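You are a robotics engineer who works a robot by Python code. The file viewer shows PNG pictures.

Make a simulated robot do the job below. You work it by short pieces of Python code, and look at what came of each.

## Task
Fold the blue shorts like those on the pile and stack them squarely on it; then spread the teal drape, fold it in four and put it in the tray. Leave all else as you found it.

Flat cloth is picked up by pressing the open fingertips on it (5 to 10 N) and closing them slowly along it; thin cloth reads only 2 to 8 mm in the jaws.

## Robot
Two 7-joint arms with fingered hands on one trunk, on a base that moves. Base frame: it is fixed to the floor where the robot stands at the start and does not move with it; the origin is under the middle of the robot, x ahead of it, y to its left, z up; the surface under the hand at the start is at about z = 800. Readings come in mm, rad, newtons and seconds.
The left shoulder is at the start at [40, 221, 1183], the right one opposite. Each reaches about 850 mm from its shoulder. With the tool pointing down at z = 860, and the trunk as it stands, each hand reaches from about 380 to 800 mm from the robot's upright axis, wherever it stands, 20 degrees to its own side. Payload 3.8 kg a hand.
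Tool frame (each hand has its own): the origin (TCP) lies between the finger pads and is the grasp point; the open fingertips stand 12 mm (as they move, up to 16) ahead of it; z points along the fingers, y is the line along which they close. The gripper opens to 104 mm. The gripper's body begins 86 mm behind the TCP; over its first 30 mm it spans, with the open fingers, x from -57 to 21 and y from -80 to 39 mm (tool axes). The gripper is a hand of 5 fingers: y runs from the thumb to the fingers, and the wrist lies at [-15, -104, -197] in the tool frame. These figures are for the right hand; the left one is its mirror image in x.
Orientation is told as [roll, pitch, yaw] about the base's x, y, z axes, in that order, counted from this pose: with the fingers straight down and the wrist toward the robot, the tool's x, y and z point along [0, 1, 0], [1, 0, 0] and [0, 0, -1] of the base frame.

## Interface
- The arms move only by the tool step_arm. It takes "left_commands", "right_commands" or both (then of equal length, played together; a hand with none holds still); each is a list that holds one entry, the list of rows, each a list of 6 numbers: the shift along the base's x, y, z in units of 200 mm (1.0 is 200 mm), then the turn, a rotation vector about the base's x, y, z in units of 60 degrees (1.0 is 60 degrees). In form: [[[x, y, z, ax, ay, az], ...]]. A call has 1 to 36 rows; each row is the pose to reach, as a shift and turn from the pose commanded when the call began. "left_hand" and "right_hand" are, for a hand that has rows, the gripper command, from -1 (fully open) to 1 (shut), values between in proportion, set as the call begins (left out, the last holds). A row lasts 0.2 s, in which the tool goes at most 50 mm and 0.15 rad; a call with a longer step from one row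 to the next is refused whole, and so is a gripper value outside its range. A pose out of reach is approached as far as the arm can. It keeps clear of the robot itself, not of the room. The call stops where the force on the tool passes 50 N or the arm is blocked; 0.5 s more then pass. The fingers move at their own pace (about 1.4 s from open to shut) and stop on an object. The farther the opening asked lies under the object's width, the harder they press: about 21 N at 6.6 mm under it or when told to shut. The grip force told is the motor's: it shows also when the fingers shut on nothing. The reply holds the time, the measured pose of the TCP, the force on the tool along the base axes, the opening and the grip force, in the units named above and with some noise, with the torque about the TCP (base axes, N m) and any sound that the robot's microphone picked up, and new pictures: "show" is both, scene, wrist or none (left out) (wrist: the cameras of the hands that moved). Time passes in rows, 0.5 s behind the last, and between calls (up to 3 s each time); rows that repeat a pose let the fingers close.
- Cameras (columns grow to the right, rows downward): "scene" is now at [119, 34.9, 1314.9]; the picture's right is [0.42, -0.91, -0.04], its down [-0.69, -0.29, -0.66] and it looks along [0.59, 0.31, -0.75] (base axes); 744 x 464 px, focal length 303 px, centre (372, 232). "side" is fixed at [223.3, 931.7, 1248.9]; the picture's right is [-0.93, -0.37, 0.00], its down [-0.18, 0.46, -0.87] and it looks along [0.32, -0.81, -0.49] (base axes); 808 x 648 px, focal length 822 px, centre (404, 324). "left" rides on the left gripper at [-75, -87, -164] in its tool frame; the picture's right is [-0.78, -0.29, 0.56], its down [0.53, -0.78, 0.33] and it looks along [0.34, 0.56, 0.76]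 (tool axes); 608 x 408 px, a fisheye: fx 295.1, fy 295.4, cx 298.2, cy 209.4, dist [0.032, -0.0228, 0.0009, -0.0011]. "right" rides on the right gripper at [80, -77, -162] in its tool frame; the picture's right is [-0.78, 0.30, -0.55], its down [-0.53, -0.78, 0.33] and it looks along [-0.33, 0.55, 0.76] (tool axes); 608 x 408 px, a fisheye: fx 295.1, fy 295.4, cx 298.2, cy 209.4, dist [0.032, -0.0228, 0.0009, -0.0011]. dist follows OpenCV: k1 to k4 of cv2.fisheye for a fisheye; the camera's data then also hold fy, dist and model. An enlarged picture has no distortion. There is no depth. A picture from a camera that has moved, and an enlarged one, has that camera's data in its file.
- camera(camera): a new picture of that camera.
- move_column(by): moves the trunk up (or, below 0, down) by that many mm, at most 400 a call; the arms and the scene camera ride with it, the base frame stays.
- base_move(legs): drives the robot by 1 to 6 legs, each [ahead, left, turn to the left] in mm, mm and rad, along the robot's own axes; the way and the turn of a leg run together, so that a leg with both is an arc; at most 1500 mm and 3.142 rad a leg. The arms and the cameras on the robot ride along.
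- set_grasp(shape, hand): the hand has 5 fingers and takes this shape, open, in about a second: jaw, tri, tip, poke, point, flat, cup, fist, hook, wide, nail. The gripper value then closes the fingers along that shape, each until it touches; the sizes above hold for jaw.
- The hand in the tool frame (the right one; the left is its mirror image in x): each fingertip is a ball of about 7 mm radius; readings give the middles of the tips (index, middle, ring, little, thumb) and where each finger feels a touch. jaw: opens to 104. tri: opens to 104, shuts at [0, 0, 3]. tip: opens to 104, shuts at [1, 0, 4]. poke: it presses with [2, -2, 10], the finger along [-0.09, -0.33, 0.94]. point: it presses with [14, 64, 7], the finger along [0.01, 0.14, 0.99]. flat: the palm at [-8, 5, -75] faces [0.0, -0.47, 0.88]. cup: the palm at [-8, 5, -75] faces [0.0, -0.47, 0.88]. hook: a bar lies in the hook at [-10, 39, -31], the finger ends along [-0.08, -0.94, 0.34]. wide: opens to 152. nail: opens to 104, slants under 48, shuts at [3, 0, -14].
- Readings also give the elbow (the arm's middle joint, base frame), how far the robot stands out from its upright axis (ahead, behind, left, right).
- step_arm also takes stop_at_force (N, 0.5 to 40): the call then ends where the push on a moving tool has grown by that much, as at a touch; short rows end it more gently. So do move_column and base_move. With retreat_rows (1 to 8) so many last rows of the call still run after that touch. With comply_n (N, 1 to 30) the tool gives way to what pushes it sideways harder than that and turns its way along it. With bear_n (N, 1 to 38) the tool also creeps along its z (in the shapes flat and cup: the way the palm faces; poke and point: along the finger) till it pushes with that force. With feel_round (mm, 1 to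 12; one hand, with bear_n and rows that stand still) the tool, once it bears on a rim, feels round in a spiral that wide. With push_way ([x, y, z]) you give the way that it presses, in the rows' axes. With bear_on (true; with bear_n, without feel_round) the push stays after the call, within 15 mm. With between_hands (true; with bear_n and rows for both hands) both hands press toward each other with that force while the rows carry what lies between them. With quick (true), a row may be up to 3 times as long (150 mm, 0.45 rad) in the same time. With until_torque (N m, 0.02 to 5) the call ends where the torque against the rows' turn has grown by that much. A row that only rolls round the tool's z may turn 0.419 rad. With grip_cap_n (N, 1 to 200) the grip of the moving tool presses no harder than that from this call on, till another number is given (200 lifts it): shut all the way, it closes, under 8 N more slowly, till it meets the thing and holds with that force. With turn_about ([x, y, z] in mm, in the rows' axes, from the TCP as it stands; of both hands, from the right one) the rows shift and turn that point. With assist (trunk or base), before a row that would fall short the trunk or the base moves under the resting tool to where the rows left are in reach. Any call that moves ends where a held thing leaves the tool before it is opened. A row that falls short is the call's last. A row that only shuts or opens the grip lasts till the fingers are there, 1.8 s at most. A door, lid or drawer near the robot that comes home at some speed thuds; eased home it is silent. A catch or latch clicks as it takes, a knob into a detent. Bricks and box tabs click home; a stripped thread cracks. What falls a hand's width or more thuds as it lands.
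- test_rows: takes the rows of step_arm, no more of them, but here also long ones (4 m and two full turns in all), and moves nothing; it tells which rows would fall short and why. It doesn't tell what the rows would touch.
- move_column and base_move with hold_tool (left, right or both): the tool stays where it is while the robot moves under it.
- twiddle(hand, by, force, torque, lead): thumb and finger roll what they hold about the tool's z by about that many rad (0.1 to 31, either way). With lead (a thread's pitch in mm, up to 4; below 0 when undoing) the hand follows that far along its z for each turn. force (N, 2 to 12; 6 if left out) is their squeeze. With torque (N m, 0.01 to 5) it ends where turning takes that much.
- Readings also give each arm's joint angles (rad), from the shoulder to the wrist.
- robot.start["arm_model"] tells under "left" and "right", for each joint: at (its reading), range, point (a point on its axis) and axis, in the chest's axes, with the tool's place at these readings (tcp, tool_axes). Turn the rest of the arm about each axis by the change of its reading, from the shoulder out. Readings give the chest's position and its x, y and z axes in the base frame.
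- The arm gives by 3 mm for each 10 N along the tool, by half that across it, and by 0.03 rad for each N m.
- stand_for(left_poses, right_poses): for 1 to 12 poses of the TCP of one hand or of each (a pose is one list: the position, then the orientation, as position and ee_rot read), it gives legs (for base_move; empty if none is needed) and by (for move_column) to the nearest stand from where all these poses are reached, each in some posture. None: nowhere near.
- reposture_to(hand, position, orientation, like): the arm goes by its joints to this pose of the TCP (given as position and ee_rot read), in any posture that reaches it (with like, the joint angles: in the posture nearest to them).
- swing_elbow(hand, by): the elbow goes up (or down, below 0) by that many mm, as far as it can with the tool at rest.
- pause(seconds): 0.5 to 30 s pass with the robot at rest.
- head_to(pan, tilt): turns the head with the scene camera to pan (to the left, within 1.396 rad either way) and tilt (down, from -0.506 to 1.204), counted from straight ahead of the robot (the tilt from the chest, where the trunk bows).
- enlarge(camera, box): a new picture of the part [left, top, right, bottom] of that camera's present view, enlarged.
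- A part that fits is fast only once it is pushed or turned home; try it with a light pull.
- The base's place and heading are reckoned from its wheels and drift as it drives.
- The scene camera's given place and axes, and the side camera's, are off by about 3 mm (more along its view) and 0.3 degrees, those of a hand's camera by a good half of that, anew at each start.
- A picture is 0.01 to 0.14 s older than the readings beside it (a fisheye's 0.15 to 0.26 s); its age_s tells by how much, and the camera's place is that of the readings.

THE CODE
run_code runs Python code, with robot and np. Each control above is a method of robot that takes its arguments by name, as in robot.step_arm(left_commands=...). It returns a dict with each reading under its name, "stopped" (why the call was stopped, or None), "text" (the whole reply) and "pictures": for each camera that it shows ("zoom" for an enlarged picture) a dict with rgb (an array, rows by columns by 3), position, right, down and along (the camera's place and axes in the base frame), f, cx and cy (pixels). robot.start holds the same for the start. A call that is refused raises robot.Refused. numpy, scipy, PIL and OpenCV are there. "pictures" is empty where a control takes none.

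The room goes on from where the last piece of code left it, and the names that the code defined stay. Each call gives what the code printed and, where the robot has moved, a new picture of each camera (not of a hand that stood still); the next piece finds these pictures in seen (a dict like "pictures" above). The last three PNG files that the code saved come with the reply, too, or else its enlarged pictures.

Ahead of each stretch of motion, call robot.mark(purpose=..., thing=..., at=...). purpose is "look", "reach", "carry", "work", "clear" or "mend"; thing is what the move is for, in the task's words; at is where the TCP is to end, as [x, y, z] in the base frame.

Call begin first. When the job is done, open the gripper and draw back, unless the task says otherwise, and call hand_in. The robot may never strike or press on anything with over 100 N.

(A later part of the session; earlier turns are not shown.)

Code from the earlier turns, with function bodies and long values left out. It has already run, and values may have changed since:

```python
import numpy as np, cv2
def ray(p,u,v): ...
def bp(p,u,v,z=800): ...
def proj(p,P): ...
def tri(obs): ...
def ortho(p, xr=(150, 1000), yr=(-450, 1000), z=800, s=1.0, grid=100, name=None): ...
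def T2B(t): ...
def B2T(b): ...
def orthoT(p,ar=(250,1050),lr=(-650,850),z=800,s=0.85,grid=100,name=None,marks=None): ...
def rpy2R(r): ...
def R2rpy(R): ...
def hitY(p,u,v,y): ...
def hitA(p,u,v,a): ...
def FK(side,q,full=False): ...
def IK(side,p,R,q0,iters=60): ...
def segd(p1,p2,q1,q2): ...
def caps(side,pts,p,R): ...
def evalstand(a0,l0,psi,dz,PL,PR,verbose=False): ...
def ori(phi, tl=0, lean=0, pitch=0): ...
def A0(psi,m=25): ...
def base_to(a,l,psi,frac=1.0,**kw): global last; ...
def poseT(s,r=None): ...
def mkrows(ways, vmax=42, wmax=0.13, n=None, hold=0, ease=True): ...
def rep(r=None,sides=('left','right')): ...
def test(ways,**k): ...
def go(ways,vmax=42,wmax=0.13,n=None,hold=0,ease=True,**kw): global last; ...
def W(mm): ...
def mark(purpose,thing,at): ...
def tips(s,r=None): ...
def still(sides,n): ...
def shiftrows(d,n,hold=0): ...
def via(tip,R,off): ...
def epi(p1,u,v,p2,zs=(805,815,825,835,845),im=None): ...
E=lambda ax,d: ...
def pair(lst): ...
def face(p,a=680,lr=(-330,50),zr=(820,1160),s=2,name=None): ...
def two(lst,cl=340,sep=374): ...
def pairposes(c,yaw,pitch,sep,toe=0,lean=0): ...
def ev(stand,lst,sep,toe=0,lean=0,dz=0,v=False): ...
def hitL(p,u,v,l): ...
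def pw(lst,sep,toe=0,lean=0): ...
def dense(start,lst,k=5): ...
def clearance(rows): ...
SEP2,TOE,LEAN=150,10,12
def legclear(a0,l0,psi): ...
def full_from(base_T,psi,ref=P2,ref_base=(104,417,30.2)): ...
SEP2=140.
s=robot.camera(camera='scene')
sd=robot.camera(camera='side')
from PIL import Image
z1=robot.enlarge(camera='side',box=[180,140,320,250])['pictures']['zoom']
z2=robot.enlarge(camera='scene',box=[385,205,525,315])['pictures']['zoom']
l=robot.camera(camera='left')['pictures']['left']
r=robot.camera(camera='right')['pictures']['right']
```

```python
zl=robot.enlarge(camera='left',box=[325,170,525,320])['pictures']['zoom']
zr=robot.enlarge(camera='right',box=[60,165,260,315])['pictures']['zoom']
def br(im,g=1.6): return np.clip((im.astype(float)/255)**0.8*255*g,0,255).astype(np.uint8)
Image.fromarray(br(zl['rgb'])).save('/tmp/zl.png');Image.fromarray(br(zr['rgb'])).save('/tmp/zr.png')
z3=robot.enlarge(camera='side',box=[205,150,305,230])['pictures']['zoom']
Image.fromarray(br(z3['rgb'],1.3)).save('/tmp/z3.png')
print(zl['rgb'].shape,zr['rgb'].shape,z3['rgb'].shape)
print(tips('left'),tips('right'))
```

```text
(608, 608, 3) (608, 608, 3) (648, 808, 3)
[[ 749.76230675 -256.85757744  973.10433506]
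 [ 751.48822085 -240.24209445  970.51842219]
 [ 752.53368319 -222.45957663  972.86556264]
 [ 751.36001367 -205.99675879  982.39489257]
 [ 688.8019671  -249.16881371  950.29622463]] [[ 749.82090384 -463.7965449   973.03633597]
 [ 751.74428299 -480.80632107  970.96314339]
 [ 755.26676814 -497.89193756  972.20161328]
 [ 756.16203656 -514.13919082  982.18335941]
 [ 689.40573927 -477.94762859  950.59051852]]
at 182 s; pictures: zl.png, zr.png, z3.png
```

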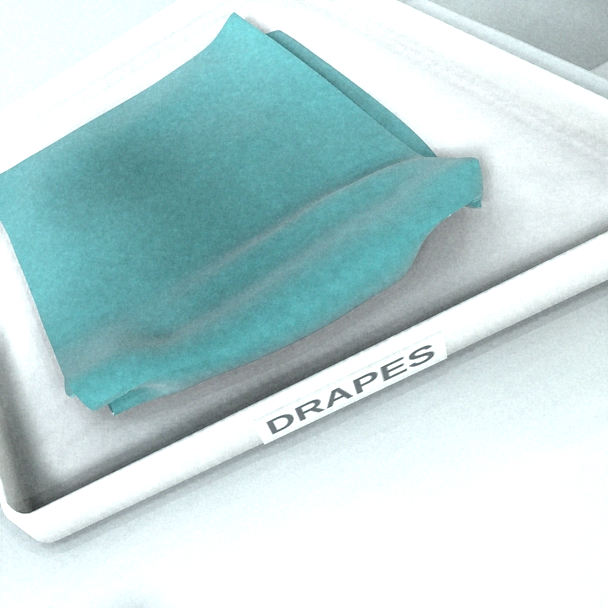

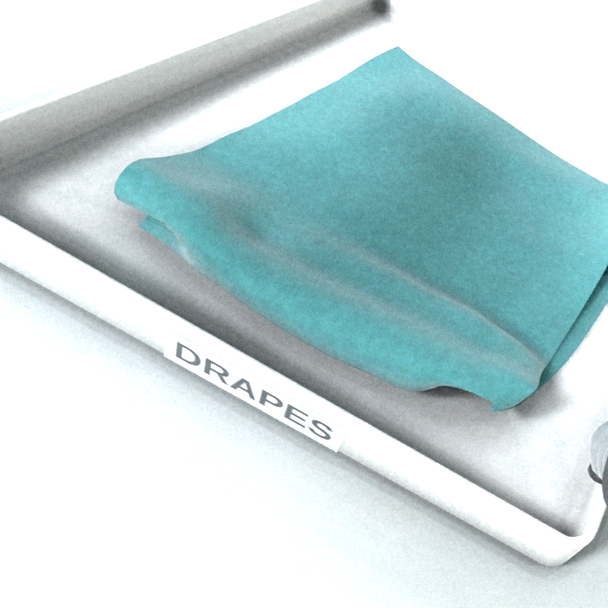

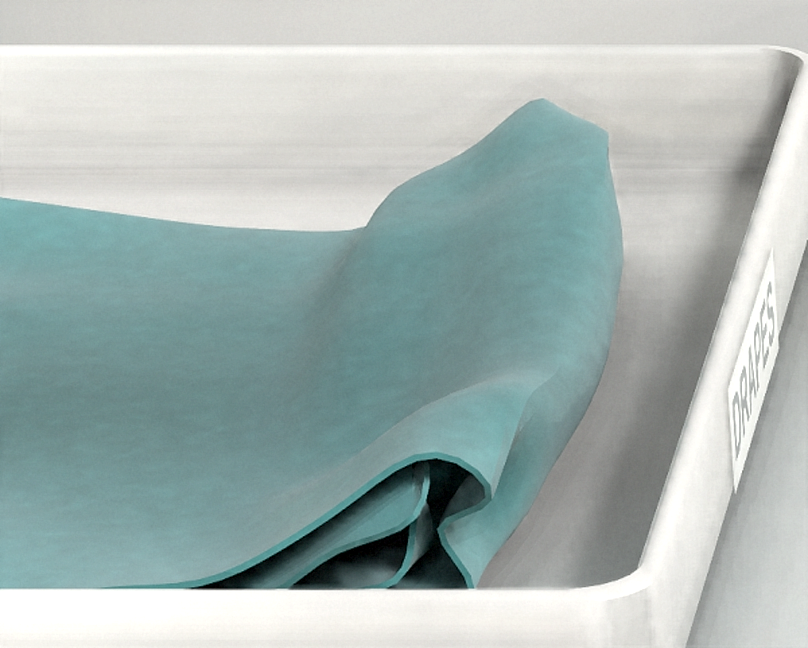

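```python
def T(o): X,e=tri(o);return np.round(B2T(X)),e
print('left bottom corner',T([(zl,110,414),(zr,138,226)]))
print('left lip',T([(zl,93,411),(zr,113,192),(z3,490,500)]))
print('right low corner',T([(zl,480,208),(zr,495,411)]))
print('right top',T([(zl,478,158),(z3,543,98)]))
print('far right top corner',T([(zl,234,12),(l,420,133),(r,275,199)]))
for uv in [(200,586),(300,530),(420,456),(460,465),(490,500),(440,528),(473,588),(410,520),(290,586),(405,575)]:
    print(uv,np.round(hitL(z3,*uv,-262)))
for uv in [(365,228),(400,185),(470,150),(543,98),(608,135)]:
    print(uv,np.round(hitL(z3,*uv,-450)))
for uv in [(622,260),(610,340),(585,410),(540,490)]:
    print(uv,[np.round(hitL(z3,*uv,L)) for L in (-400,-350,-300)])
for uv in [(200,385),(300,340),(380,292),(415,262)]: print('zl edge',np.round(B2T(bp(zl,*uv,812))))
for uv in [(200,270),(300,345),(420,390)]: print('zr edge',np.round(B2T(bp(zr,*uv,812))))
for uv in [(60,512),(300,390),(560,255)]: print('rim',np.round(B2T(bp(zl,*uv,832))))
```

```text
left bottom corner (array([ 755., -283.,  819.]), [2.7, 2.7])
left lip (array([ 747., -277.,  833.]), [6.1, 3.4, 9.0])
right low corner (array([ 755., -449.,  836.]), [1.8, 1.8])
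right top (array([ 761., -457.,  844.]), [8.3, 8.3])
far right top corner (array([ 940., -452.,  846.]), [2.0, 2.4, 4.3])
(200, 586) [ 788. -262.  818.]
(300, 530) [ 770. -262.  828.]
(420, 456) [ 749. -262.  841.]
(460, 465) [ 742. -262.  840.]
(490, 500) [ 737. -262.  833.]
(440, 528) [ 746. -262.  828.]
(473, 588) [ 742. -262.  818.]
(410, 520) [ 751. -262.  830.]
(290, 586) [ 773. -262.  818.]
(405, 575) [ 753. -262.  820.]
(365, 228) [ 790. -450.  815.]
(400, 185) [ 783. -450.  824.]
(470, 150) [ 769. -450.  831.]
(543, 98) [ 754. -450.  841.]
(608, 135) [ 742. -450.  834.]
(622, 260) [array([ 733., -400.,  826.]), array([ 726., -350.,  844.]), array([ 718., -300.,  862.])]
(610, 340) [array([ 737., -400.,  811.]), array([ 729., -350.,  829.]), array([ 721., -300.,  848.])]
(585, 410) [array([ 743., -400.,  797.]), array([ 735., -350.,  816.]), array([ 726., -300.,  835.])]
(540, 490) [array([ 752., -400.,  781.]), array([ 744., -350.,  800.]), array([ 735., -300.,  820.])]
zl edge [ 756. -324.  812.]
zl edge [ 755. -369.  812.]
zl edge [ 758. -407.  812.]
zl edge [ 764. -426.  812.]
zr edge [ 753. -312.  812.]
zr edge [ 747. -365.  812.]
zr edge [ 758. -416.  812.]
rim [ 721. -250.  832.]
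rim [ 724. -355.  832.]
rim [ 729. -454.  832.]
at 182 s; pictures: none, as the robot has not moved
```

```python
lst=[([748,-364,925],0,17),([769,-366,880],0,13),([768,-366,850],0,12),([765,-366,838],0,12)]
w=pw(lst,SEP2,TOE,LEAN)
a,b=pairposes([748,-364,925],0,17,170,TOE,LEAN);w['left'][0]=a;w['right'][0]=b
test(w,vmax=26); print(clearance(mkrows(w,vmax=26)))
w2=pw(lst+[([758,-366,823],0,12)],SEP2,TOE,LEAN);test(w2,vmax=26)
shut=np.array([[6,7,4],[-11,7,4],[-27,8,0],[-42,10,-12],[0,-8,3]])
p,R=w['right'][-1];print(np.round(p+shut@R.T))
p,R=w['left'][-1];print(np.round(p+(shut*[-1,1,1])@R.T))
```

```text
7 rows: ['every row is in reach']
[66, 54, 42, 21, 15, 15, 15]
8 rows: ['every row is in reach']
[[ 771. -428.  837.]
 [ 775. -445.  834.]
 [ 778. -461.  835.]
 [ 781. -477.  845.]
 [ 758. -437.  833.]]
[[ 771. -304.  837.]
 [ 775. -287.  834.]
 [ 778. -271.  835.]
 [ 781. -255.  845.]
 [ 758. -295.  833.]]
at 182 s; pictures: scene, side
```

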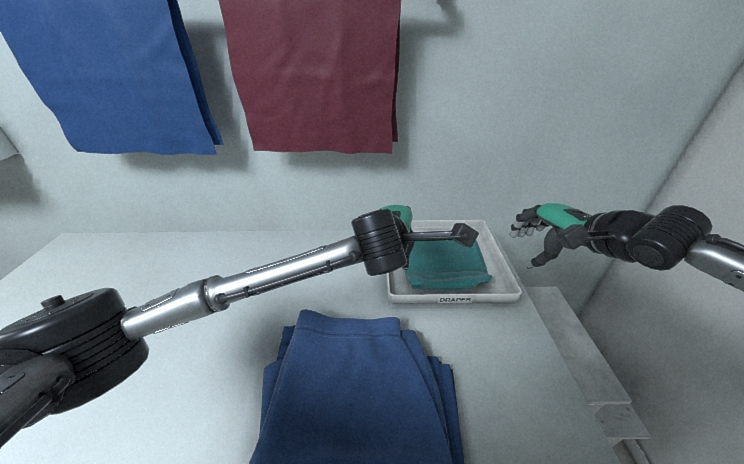

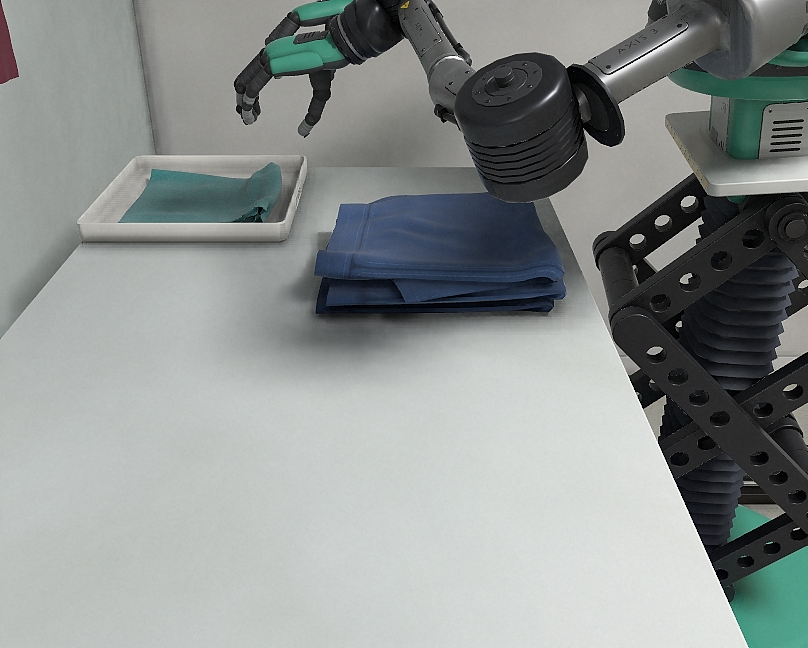

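```python
mark('work','teal drape: pat the raised crease flat',[760,-296,826])
lst=[([748,-364,925],0,17),([768,-366,882],0,13),([767,-366,852],0,12),([764,-366,838],0,12)]
w=pw(lst,SEP2,TOE,LEAN)
a,b=pairposes([748,-364,925],0,17,170,TOE,LEAN);w['left'][0]=a;w['right'][0]=b
go(w,vmax=26,left_hand=W(8),right_hand=W(8))
rows=shiftrows([-5,0,-5],4,2)
last=robot.step_arm(left_commands=rows,right_commands=rows,bear_n=4);rep()
z3=robot.enlarge(camera='side',box=[205,150,305,230])['pictures']['zoom']
Image.fromarray(br(z3['rgb'],1.3)).save('/tmp/z3.png')
```

```text
t 183.4 stopped None
  left [ 764.5 -296.3  837.8] z [ 0.17 -0.2  -0.96] y [ 0.96 -0.17  0.21] F [ 0.3 -0.2 -0.1] w 5.5 g 0.1 q [ 1.09  0.26 -1.28  1.32  0.32 -0.93  1.18] elb [ 457.   53. 1032.]
  right [ 764.5 -435.9  837.9] z [ 0.17  0.21 -0.96] y [0.96 0.17 0.21] F [-0.  -0.3  0.1] w 6.5 g 0.1 q [ 1.07  0.82 -1.22  1.41  1.05 -0.54  0.41] elb [ 332. -625. 1069.]
   ["left joints allow a turn about the tool's z of: [0.698, -1.396]", "right joints allow a turn about the tool's z of: [2.269, 0.0]"]
t 185.2 stopped None
  left [ 760.3 -297.2  826.1] z [ 0.17 -0.2  -0.96] y [ 0.96 -0.17  0.21] F [ 0.7 -0.5  1.9] w 7.5 g 0.2 q [ 1.07  0.26 -1.29  1.31  0.29 -0.92  1.2 ] elb [ 453.   51. 1026.]
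  right [ 760.8 -434.1  825.4] z [ 0.17  0.21 -0.96] y [0.96 0.17 0.21] F [-0.4 -0.9  2.5] w 7.5 g 0.1 q [ 1.04  0.82 -1.22  1.41  1.02 -0.52  0.42] elb [ 331. -623. 1063.]
   ['left_mean force: [0.79, -0.15, 1.7]', 'right_mean force: [-0.01, -0.65, 1.51]', "left joints allow a turn about the tool's z of: [0.698, -1.396]", "right joints allow a turn about the tool's z of: [2.269, 0.0]"]
at 185 s; pictures: scene, right, left, side, z3.png
```

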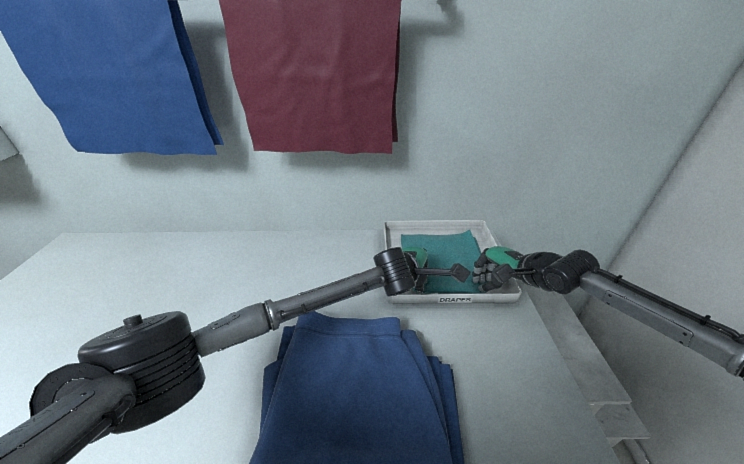

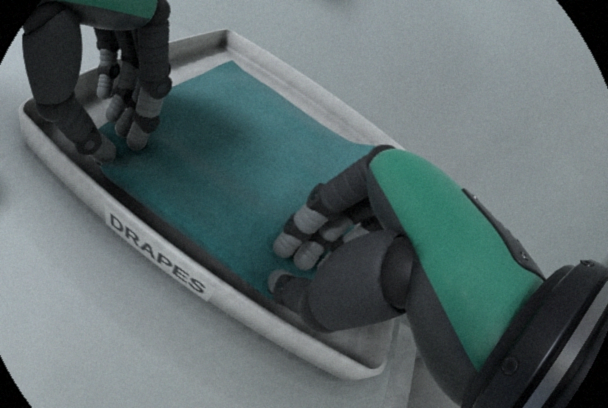

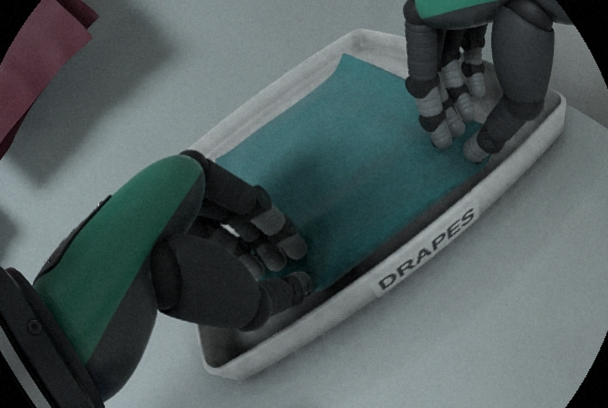

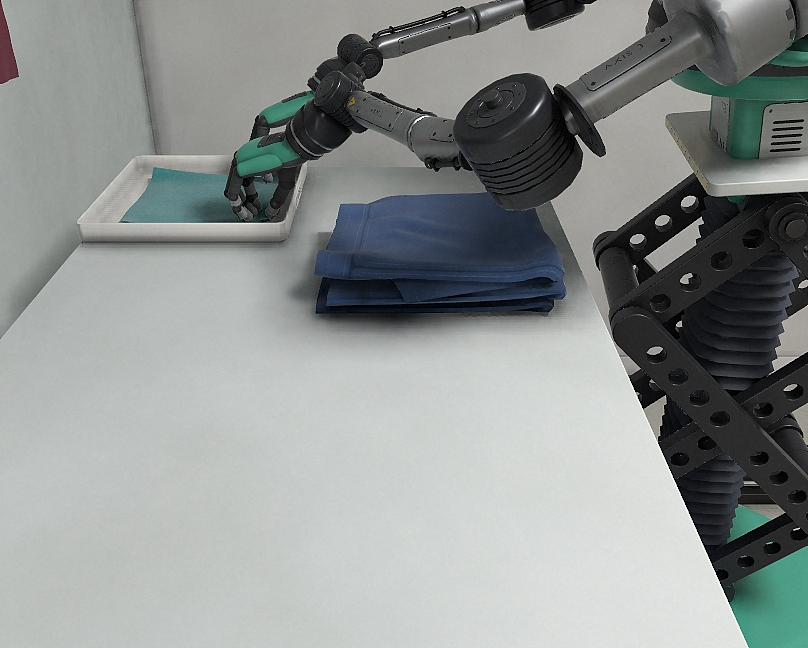

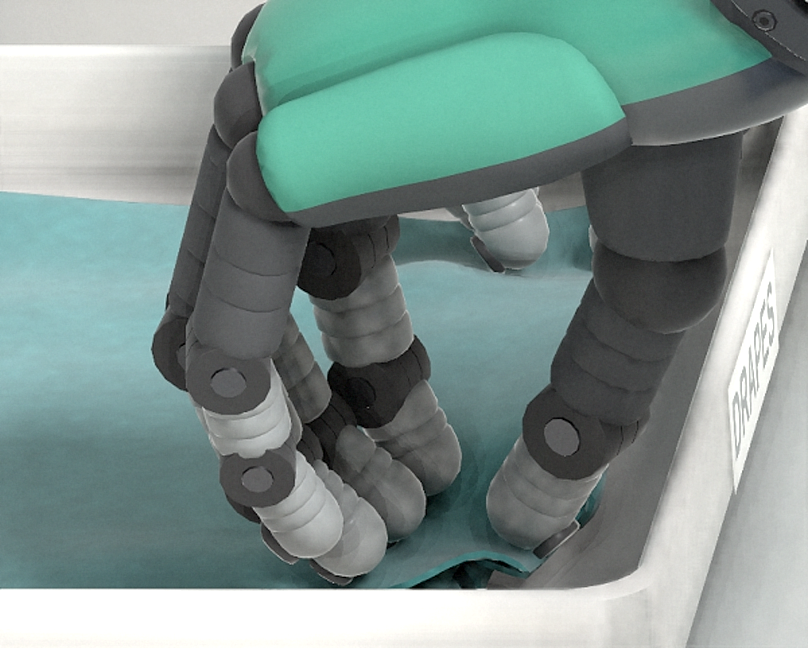

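```python
last=robot.step_arm(**still(['left','right'],6),bear_n=6);rep()
mark('clear','teal drape',[752,-290,895])
lst=[([760,-366,850],0,12),([752,-366,895],0,14)]
w=pw(lst,SEP2,TOE,LEAN)
a,b=pairposes([752,-366,895],0,14,152,TOE,LEAN);w['left'][1]=a;w['right'][1]=b
go(w,vmax=22)
z3=robot.enlarge(camera='side',box=[110,130,320,255])['pictures']['zoom']
Image.fromarray(br(z3['rgb'],1.3)).save('/tmp/z3.png')
```

```text
t 187.1 stopped None
  left [ 761.1 -298.4  824.7] z [ 0.17 -0.2  -0.96] y [ 0.96 -0.17  0.21] F [0.4 1.  5.4] w 8.8 g 0.0 q [ 1.07  0.25 -1.29  1.3   0.29 -0.91  1.2 ] elb [ 453.   49. 1026.]
  right [ 761.1 -433.3  823.7] z [ 0.17  0.21 -0.96] y [0.96 0.17 0.21] F [-0.5 -1.4  4.7] w 9.0 g 0.2 q [ 1.04  0.81 -1.22  1.4   1.02 -0.52  0.42] elb [ 331. -622. 1062.]
   ['left_mean force: [0.19, 0.63, 4.02]', 'right_mean force: [-0.01, -1.43, 4.13]', "left joints allow a turn about the tool's z of: [0.698, -1.396]", "right joints allow a turn about the tool's z of: [2.269, 0.0]"]
t 188.6 stopped None
  left [ 752.  -289.8  891.9] z [ 0.2  -0.21 -0.96] y [ 0.96 -0.17  0.23] F [ 0.4 -0.3  0.3] w 8.5 g 0.1 q [ 1.12  0.34 -1.24  1.51  0.34 -1.05  1.18] elb [ 460.   74. 1044.]
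  right [ 752.4 -441.4  892.6] z [ 0.2   0.2  -0.96] y [0.96 0.17 0.23] F [-0.2 -0.6  0.4] w 7.2 g 0.1 q [ 1.09  0.92 -1.16  1.58  1.03 -0.63  0.46] elb [ 316. -646. 1086.]
   ["left joints allow a turn about the tool's z of: [0.873, -1.571]", "right joints allow a turn about the tool's z of: [2.618, -0.175]"]
at 189 s; pictures: scene, right, left, side, z3.png
```

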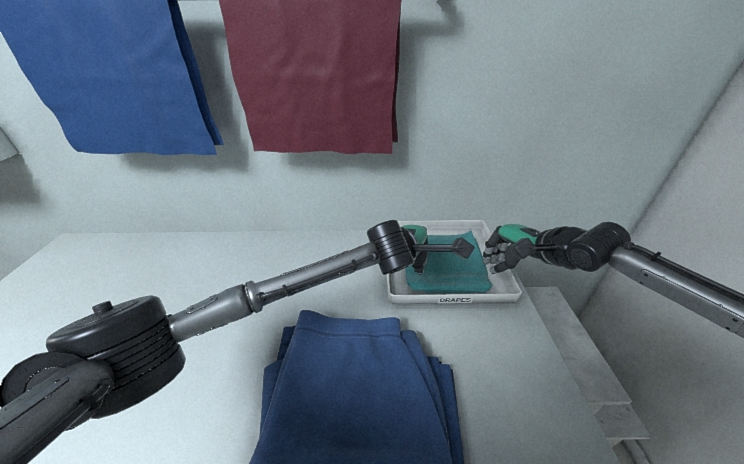

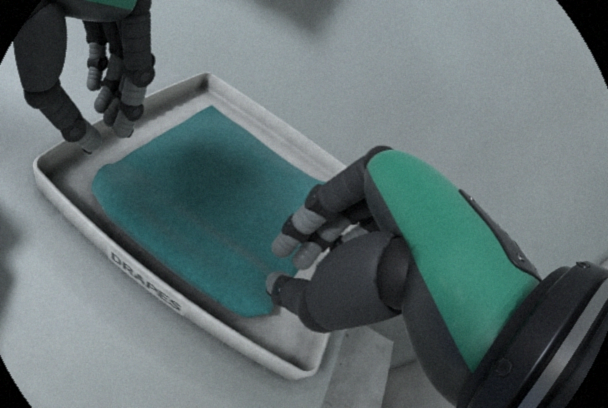

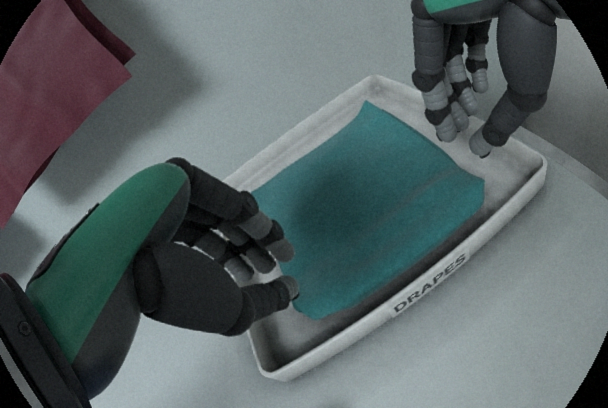

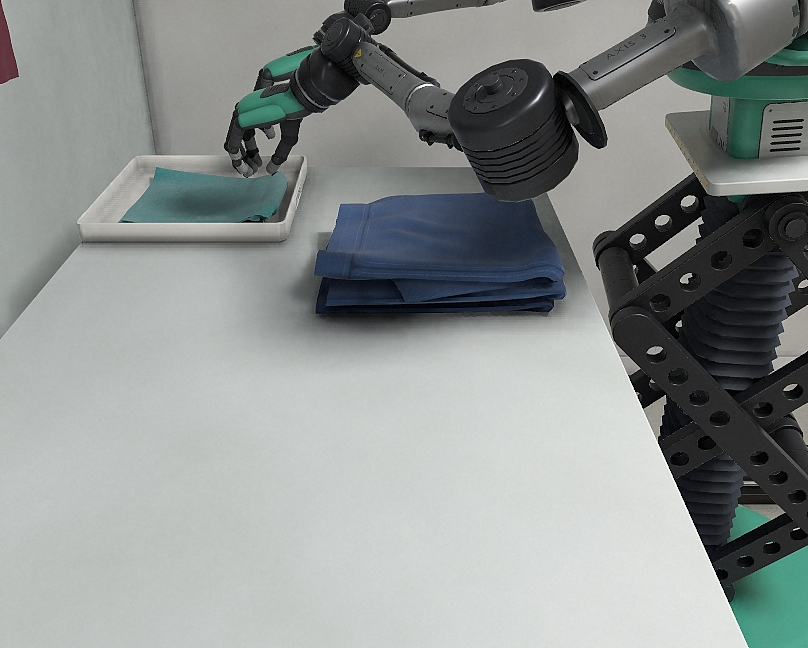

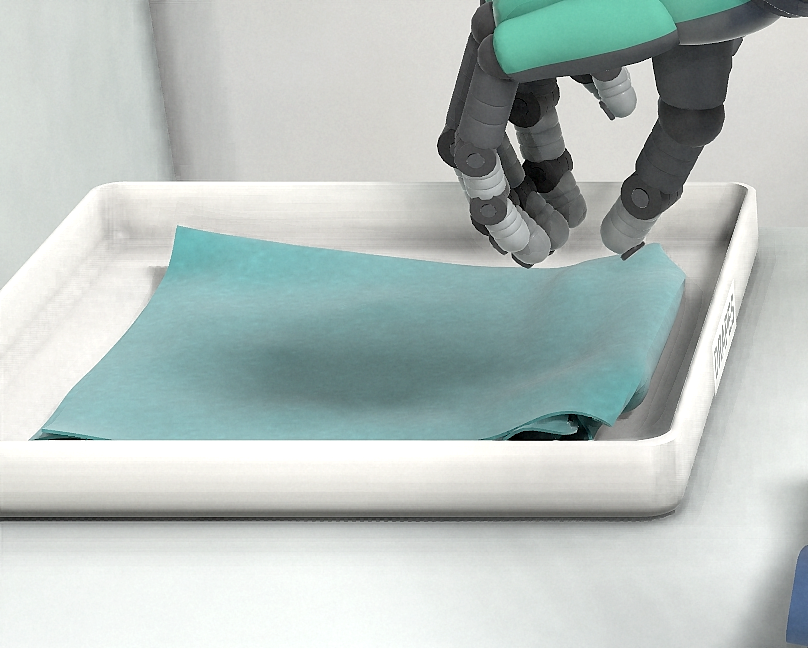

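```python
zl=robot.enlarge(camera='left',box=[300,70,510,240])['pictures']['zoom']
z2=robot.enlarge(camera='scene',box=[385,205,525,315])['pictures']['zoom']
z4=robot.enlarge(camera='side',box=[110,150,210,230])['pictures']['zoom']
Image.fromarray(br(zl['rgb'],1.4)).save('/tmp/zl.png');Image.fromarray(br(z2['rgb'],1.2)).save('/tmp/z2.png');Image.fromarray(br(z4['rgb'],1.1)).save('/tmp/z4.png')
print(T([(z3,177,226),(seen['left'],366,101)]))
print(T([(z3,42,430),(seen['right'],212,106)]))
print(np.round(hitL(z3,177,226,-452)),np.round(hitL(z3,42,430,-270)),np.round(hitL(z3,570,412,-275)),np.round(hitL(z3,658,244,-455)))
```

```text
(array([ 939., -456.,  835.]), [4.4, 4.4])
(array([ 941., -273.,  820.]), [3.2, 3.2])
[ 936. -452.  832.] [ 939. -270.  818.] [ 751. -275.  823.] [ 742. -455.  824.]
at 189 s; pictures: zl.png, z2.png, z4.png
```

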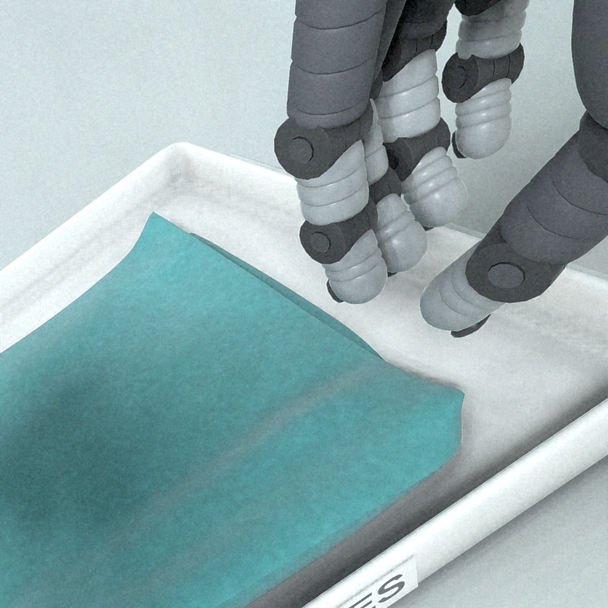

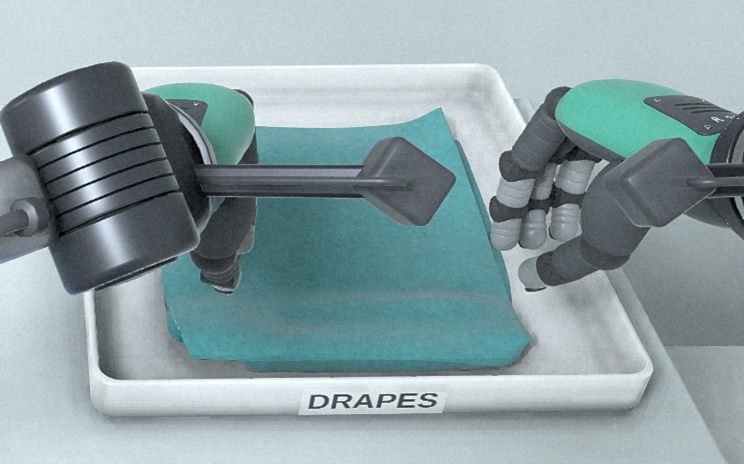

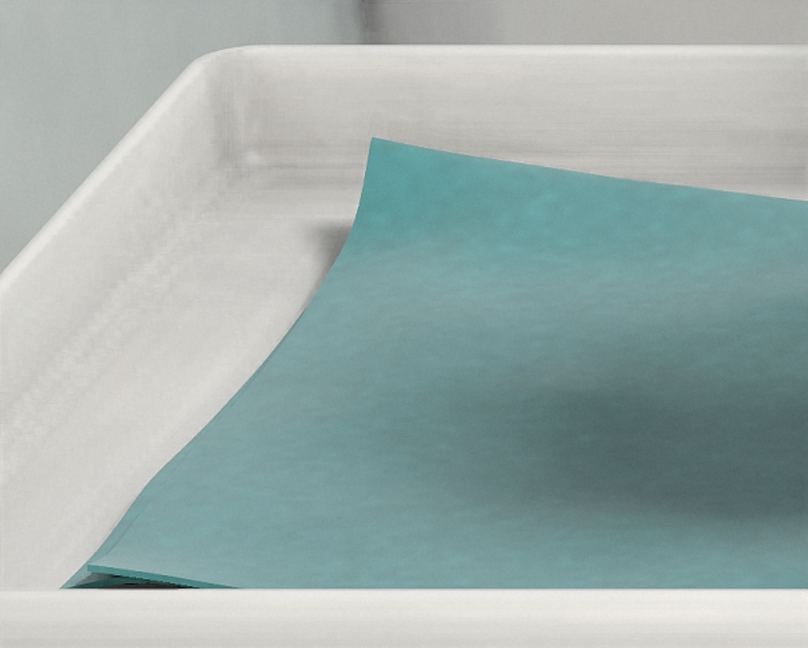

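```python
th=np.array(last['right_fingertips'][4]);print(last['right_fingertips'])
for pt in (25,30,35,40):
    R=ori(0,0,0,pt)
    def P(tip): return np.array(tip,float)-R@th
    w={'right':[([850,-445,885],ori(5,0,6,(14+pt)/2+4)),(P([928,-443,856]),R),(P([930,-444,819]),R)]}
    print(pt,np.round(w['right'][-1][0]));test(w,vmax=35)
    print(np.round(w['right'][-1][0]+np.array(last['right_fingertips'])@R.T))
print(B2T(last['chest position']),last['chest axes'],[l for l in last['text'].split('\n') if 'trunk' in l])
```

```text
[[6.3, 11.2, 4.0], [-10.4, 11.1, 3.3], [-27.7, 12.7, -0.3], [-42.3, 12.7, -11.6], [0.7, -11.8, 4.3]]
25 [ 939. -445.  828.]
8 rows: ['right hand would fall short: row 7, 8 (row 7: the arm is stretched; short by 18.0 mm and 0.0 rad; the last pose is in reach with the trunk moved by -100.0 mm; with assist the robot looks for a place from which the rows are in reach)']
[[ 951. -438.  829.]
 [ 950. -455.  830.]
 [ 950. -472.  834.]
 [ 945. -487.  844.]
 [ 930. -444.  819.]]
30 [ 938. -445.  829.]
8 rows: ['right hand would fall short: row 8 (row 8: the arm is stretched; short by 18.0 mm and 0.0 rad; the last pose is in reach with the trunk moved by -100.0 mm; with assist the robot looks for a place from which the rows are in reach)']
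[[ 950. -438.  831.]
 [ 949. -455.  831.]
 [ 949. -472.  835.]
 [ 943. -487.  845.]
 [ 930. -444.  819.]]
35 [ 937. -445.  829.]
8 rows: ['right hand would fall short: row 8 (row 8: the arm is stretched; short by 9.0 mm and 0.0 rad; the last pose is in reach with the trunk moved by -100.0 mm; with assist the robot looks for a place from which the rows are in reach)']
[[ 949. -438.  832.]
 [ 948. -455.  833.]
 [ 947. -472.  837.]
 [ 941. -487.  846.]
 [ 930. -444.  819.]]
40 [ 936. -445.  830.]
8 rows: ['right hand would fall short: row 8 (row 8: the arm is stretched; short by 9.0 mm and 0.0 rad; the last pose is in reach with the trunk moved by -100.0 mm; with assist the robot looks for a place from which the rows are in reach)']
[[ 947. -438.  834.]
 [ 947. -455.  834.]
 [ 946. -472.  838.]
 [ 939. -487.  847.]
 [ 930. -444.  819.]]
[ 146.86769566 -189.42813933 1188.6       ] [[0.9548, 0.2793, -0.1021], [-0.2807, 0.9598, 0.0], [0.098, 0.0287, 0.9948]] ['trunk travel left (down, up): [-260.0, 196.0]']
at 189 s; pictures: scene, side
```

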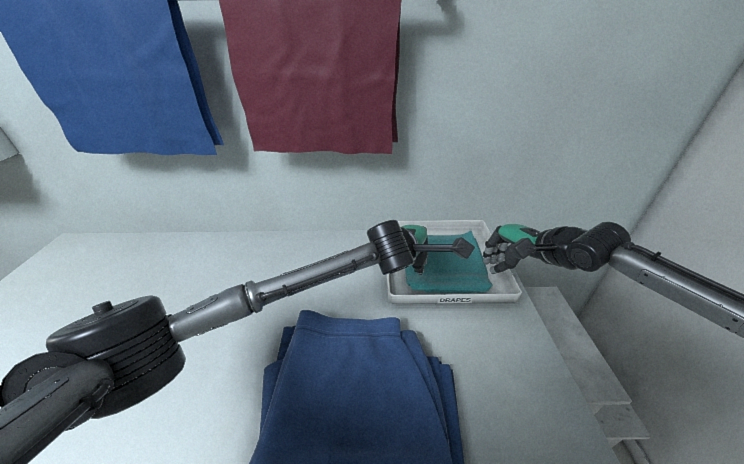

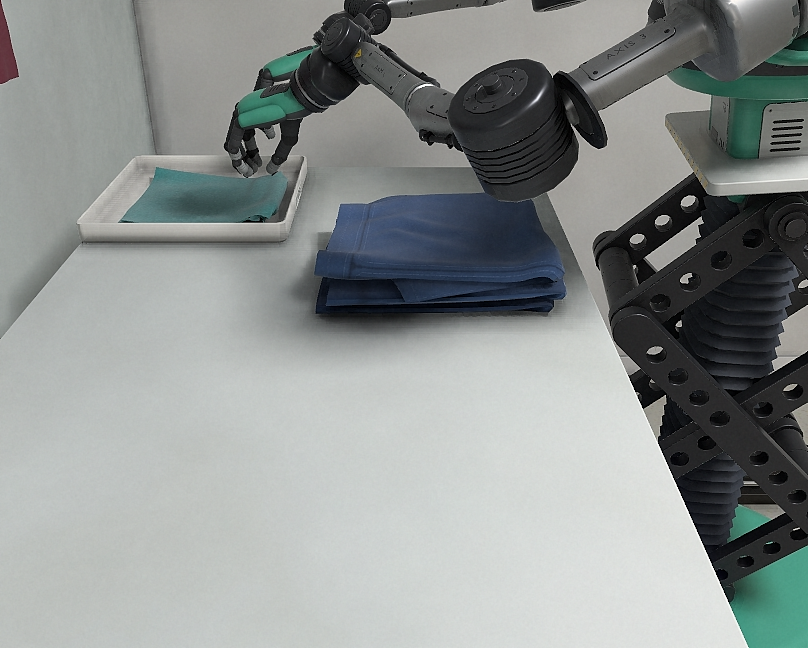

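```python
w={'left':[([720,-235,960],ori(-8,0,-10,17)),([620,-20,1030],ori(-3,0,-4,20))],'right':[([720,-465,960],ori(8,0,10,17)),([615,-500,1030],ori(3,0,4,20))]}
ok=test(w,vmax=42);print(clearance(mkrows(w,vmax=42)))
```

```text
10 rows: ['every row is in reach']
[37, 59, 86, 114, 144, 175, 208, 243, 273, 288]
at 189 s; pictures: scene, side
```

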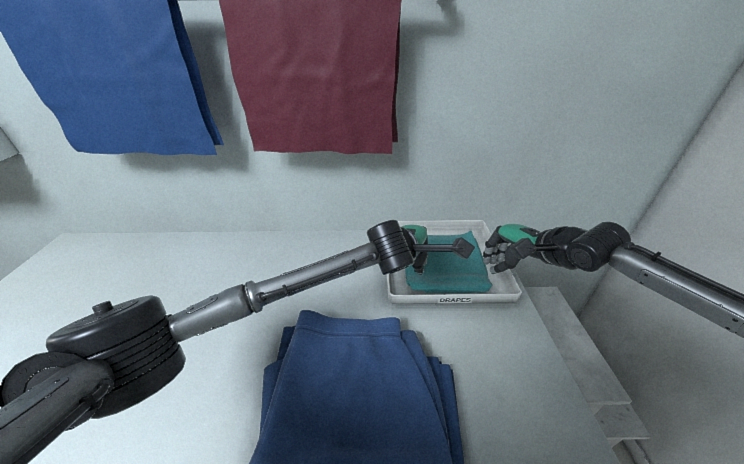

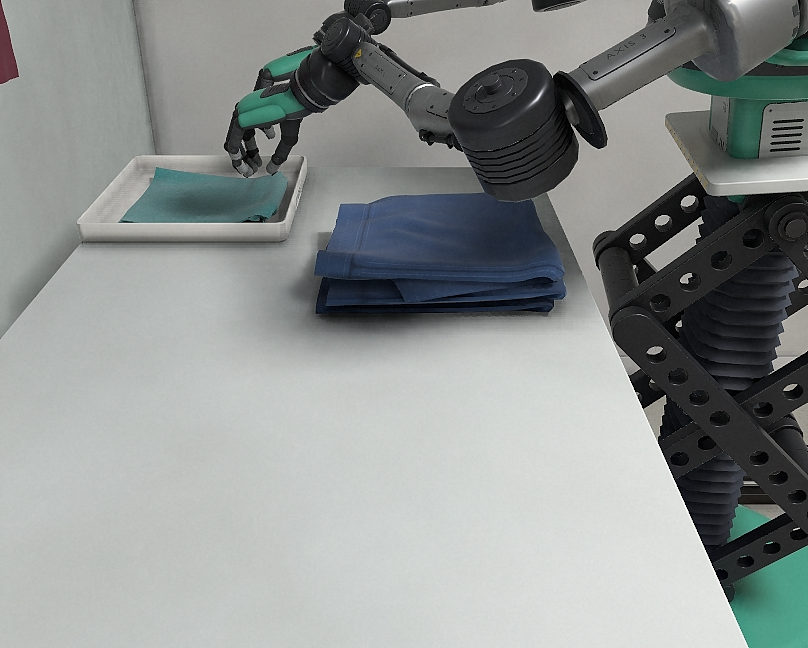

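```python
mark('clear','teal drape',[620,-20,1030])
go(w,vmax=42,left_hand=-1,right_hand=-1)
z2=robot.enlarge(camera='scene',box=[200,200,560,464])['pictures']['zoom']
z4=robot.enlarge(camera='side',box=[290,160,590,340])['pictures']['zoom']
Image.fromarray(br(z2['rgb'],1.2)).save('/tmp/z2.png');Image.fromarray(br(z4['rgb'],1.3)).save('/tmp/z4.png')
```

```text
t 191.1 stopped None
  left [ 621.1  -20.8 1030. ] z [ 0.33 -0.08 -0.94] y [ 0.94 -0.03  0.34] F [ 0.6 -0.2  0.6] w 96.0 g 0.0 q [ 1.    1.4  -0.91  2.51  0.6  -1.21  1.29] elb [ 302.  303. 1153.]
  right [ 614.8 -500.9 1029.7] z [ 0.34  0.08 -0.94] y [0.94 0.02 0.34] F [-0.6 -0.6  1. ] w 95.8 g 0.0 q [ 1.05  1.56 -0.96  2.3   0.87 -0.76  0.93] elb [ 170. -707. 1183.]
   ["left joints allow a turn about the tool's z of: [4.189, 0.0]", "right joints allow a turn about the tool's z of: [2.094, -3.665]"]
at 191 s; pictures: scene, right, left, side, z2.png, z4.png
```

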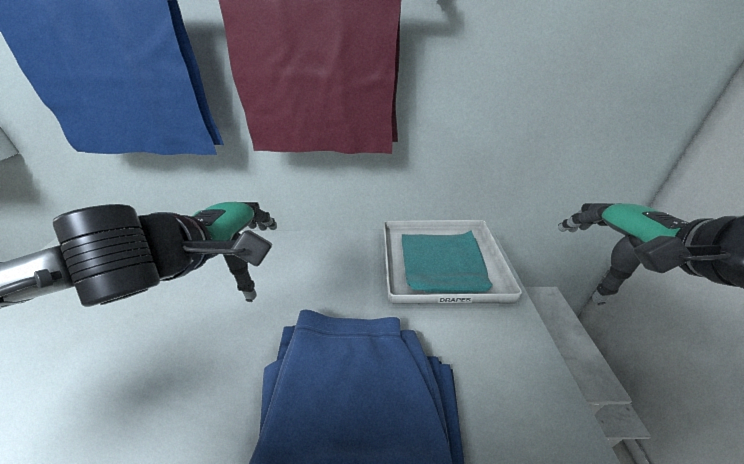

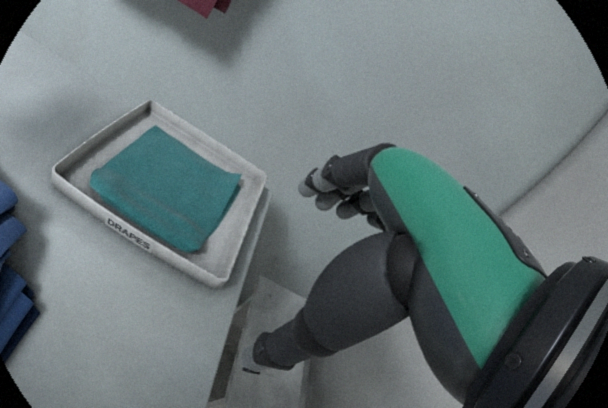

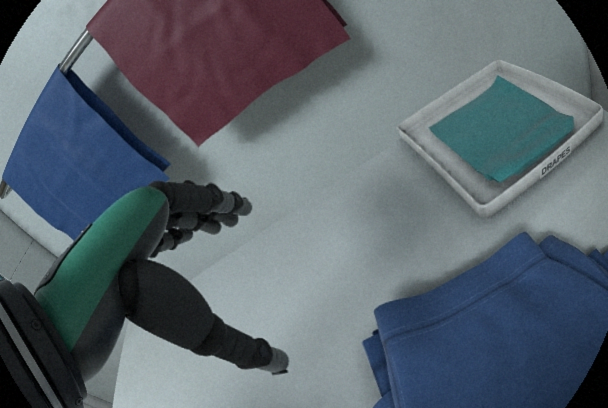

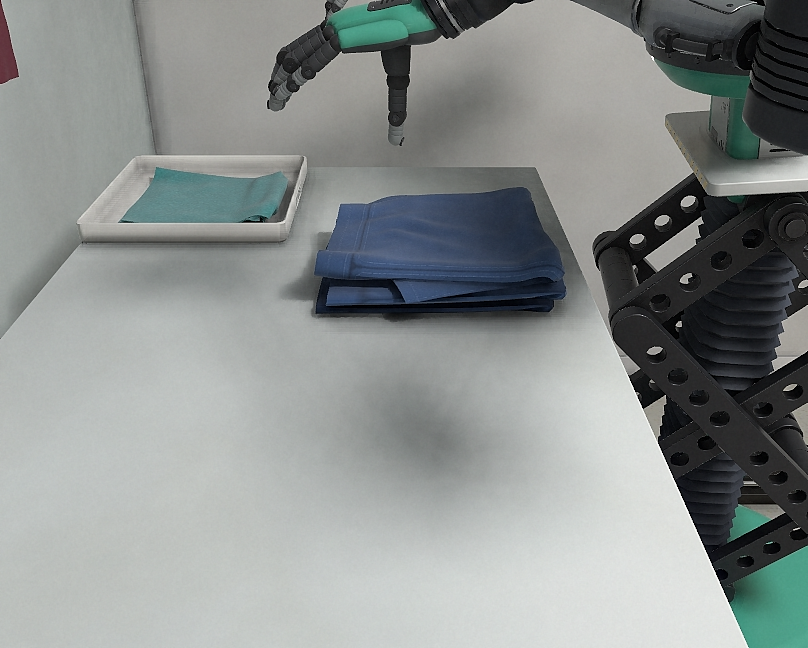

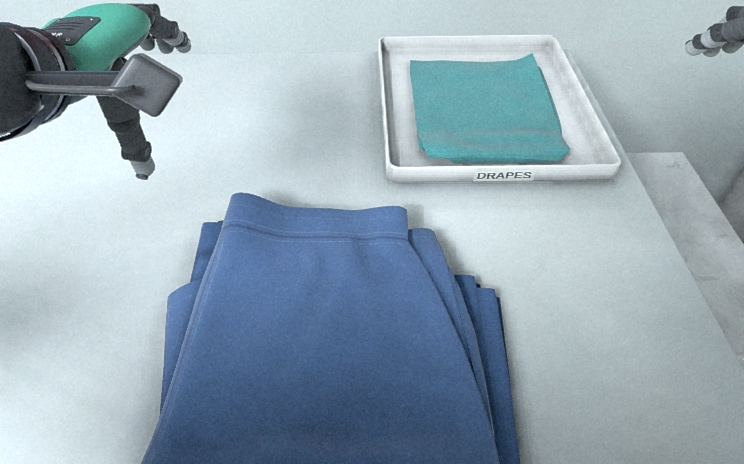

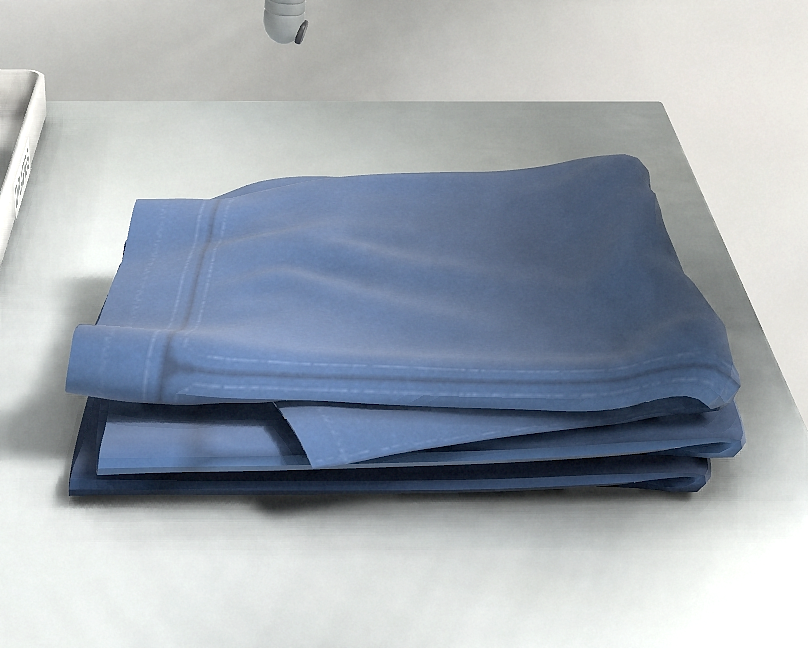

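Request:
hand_in()

```text
Handed in.
```

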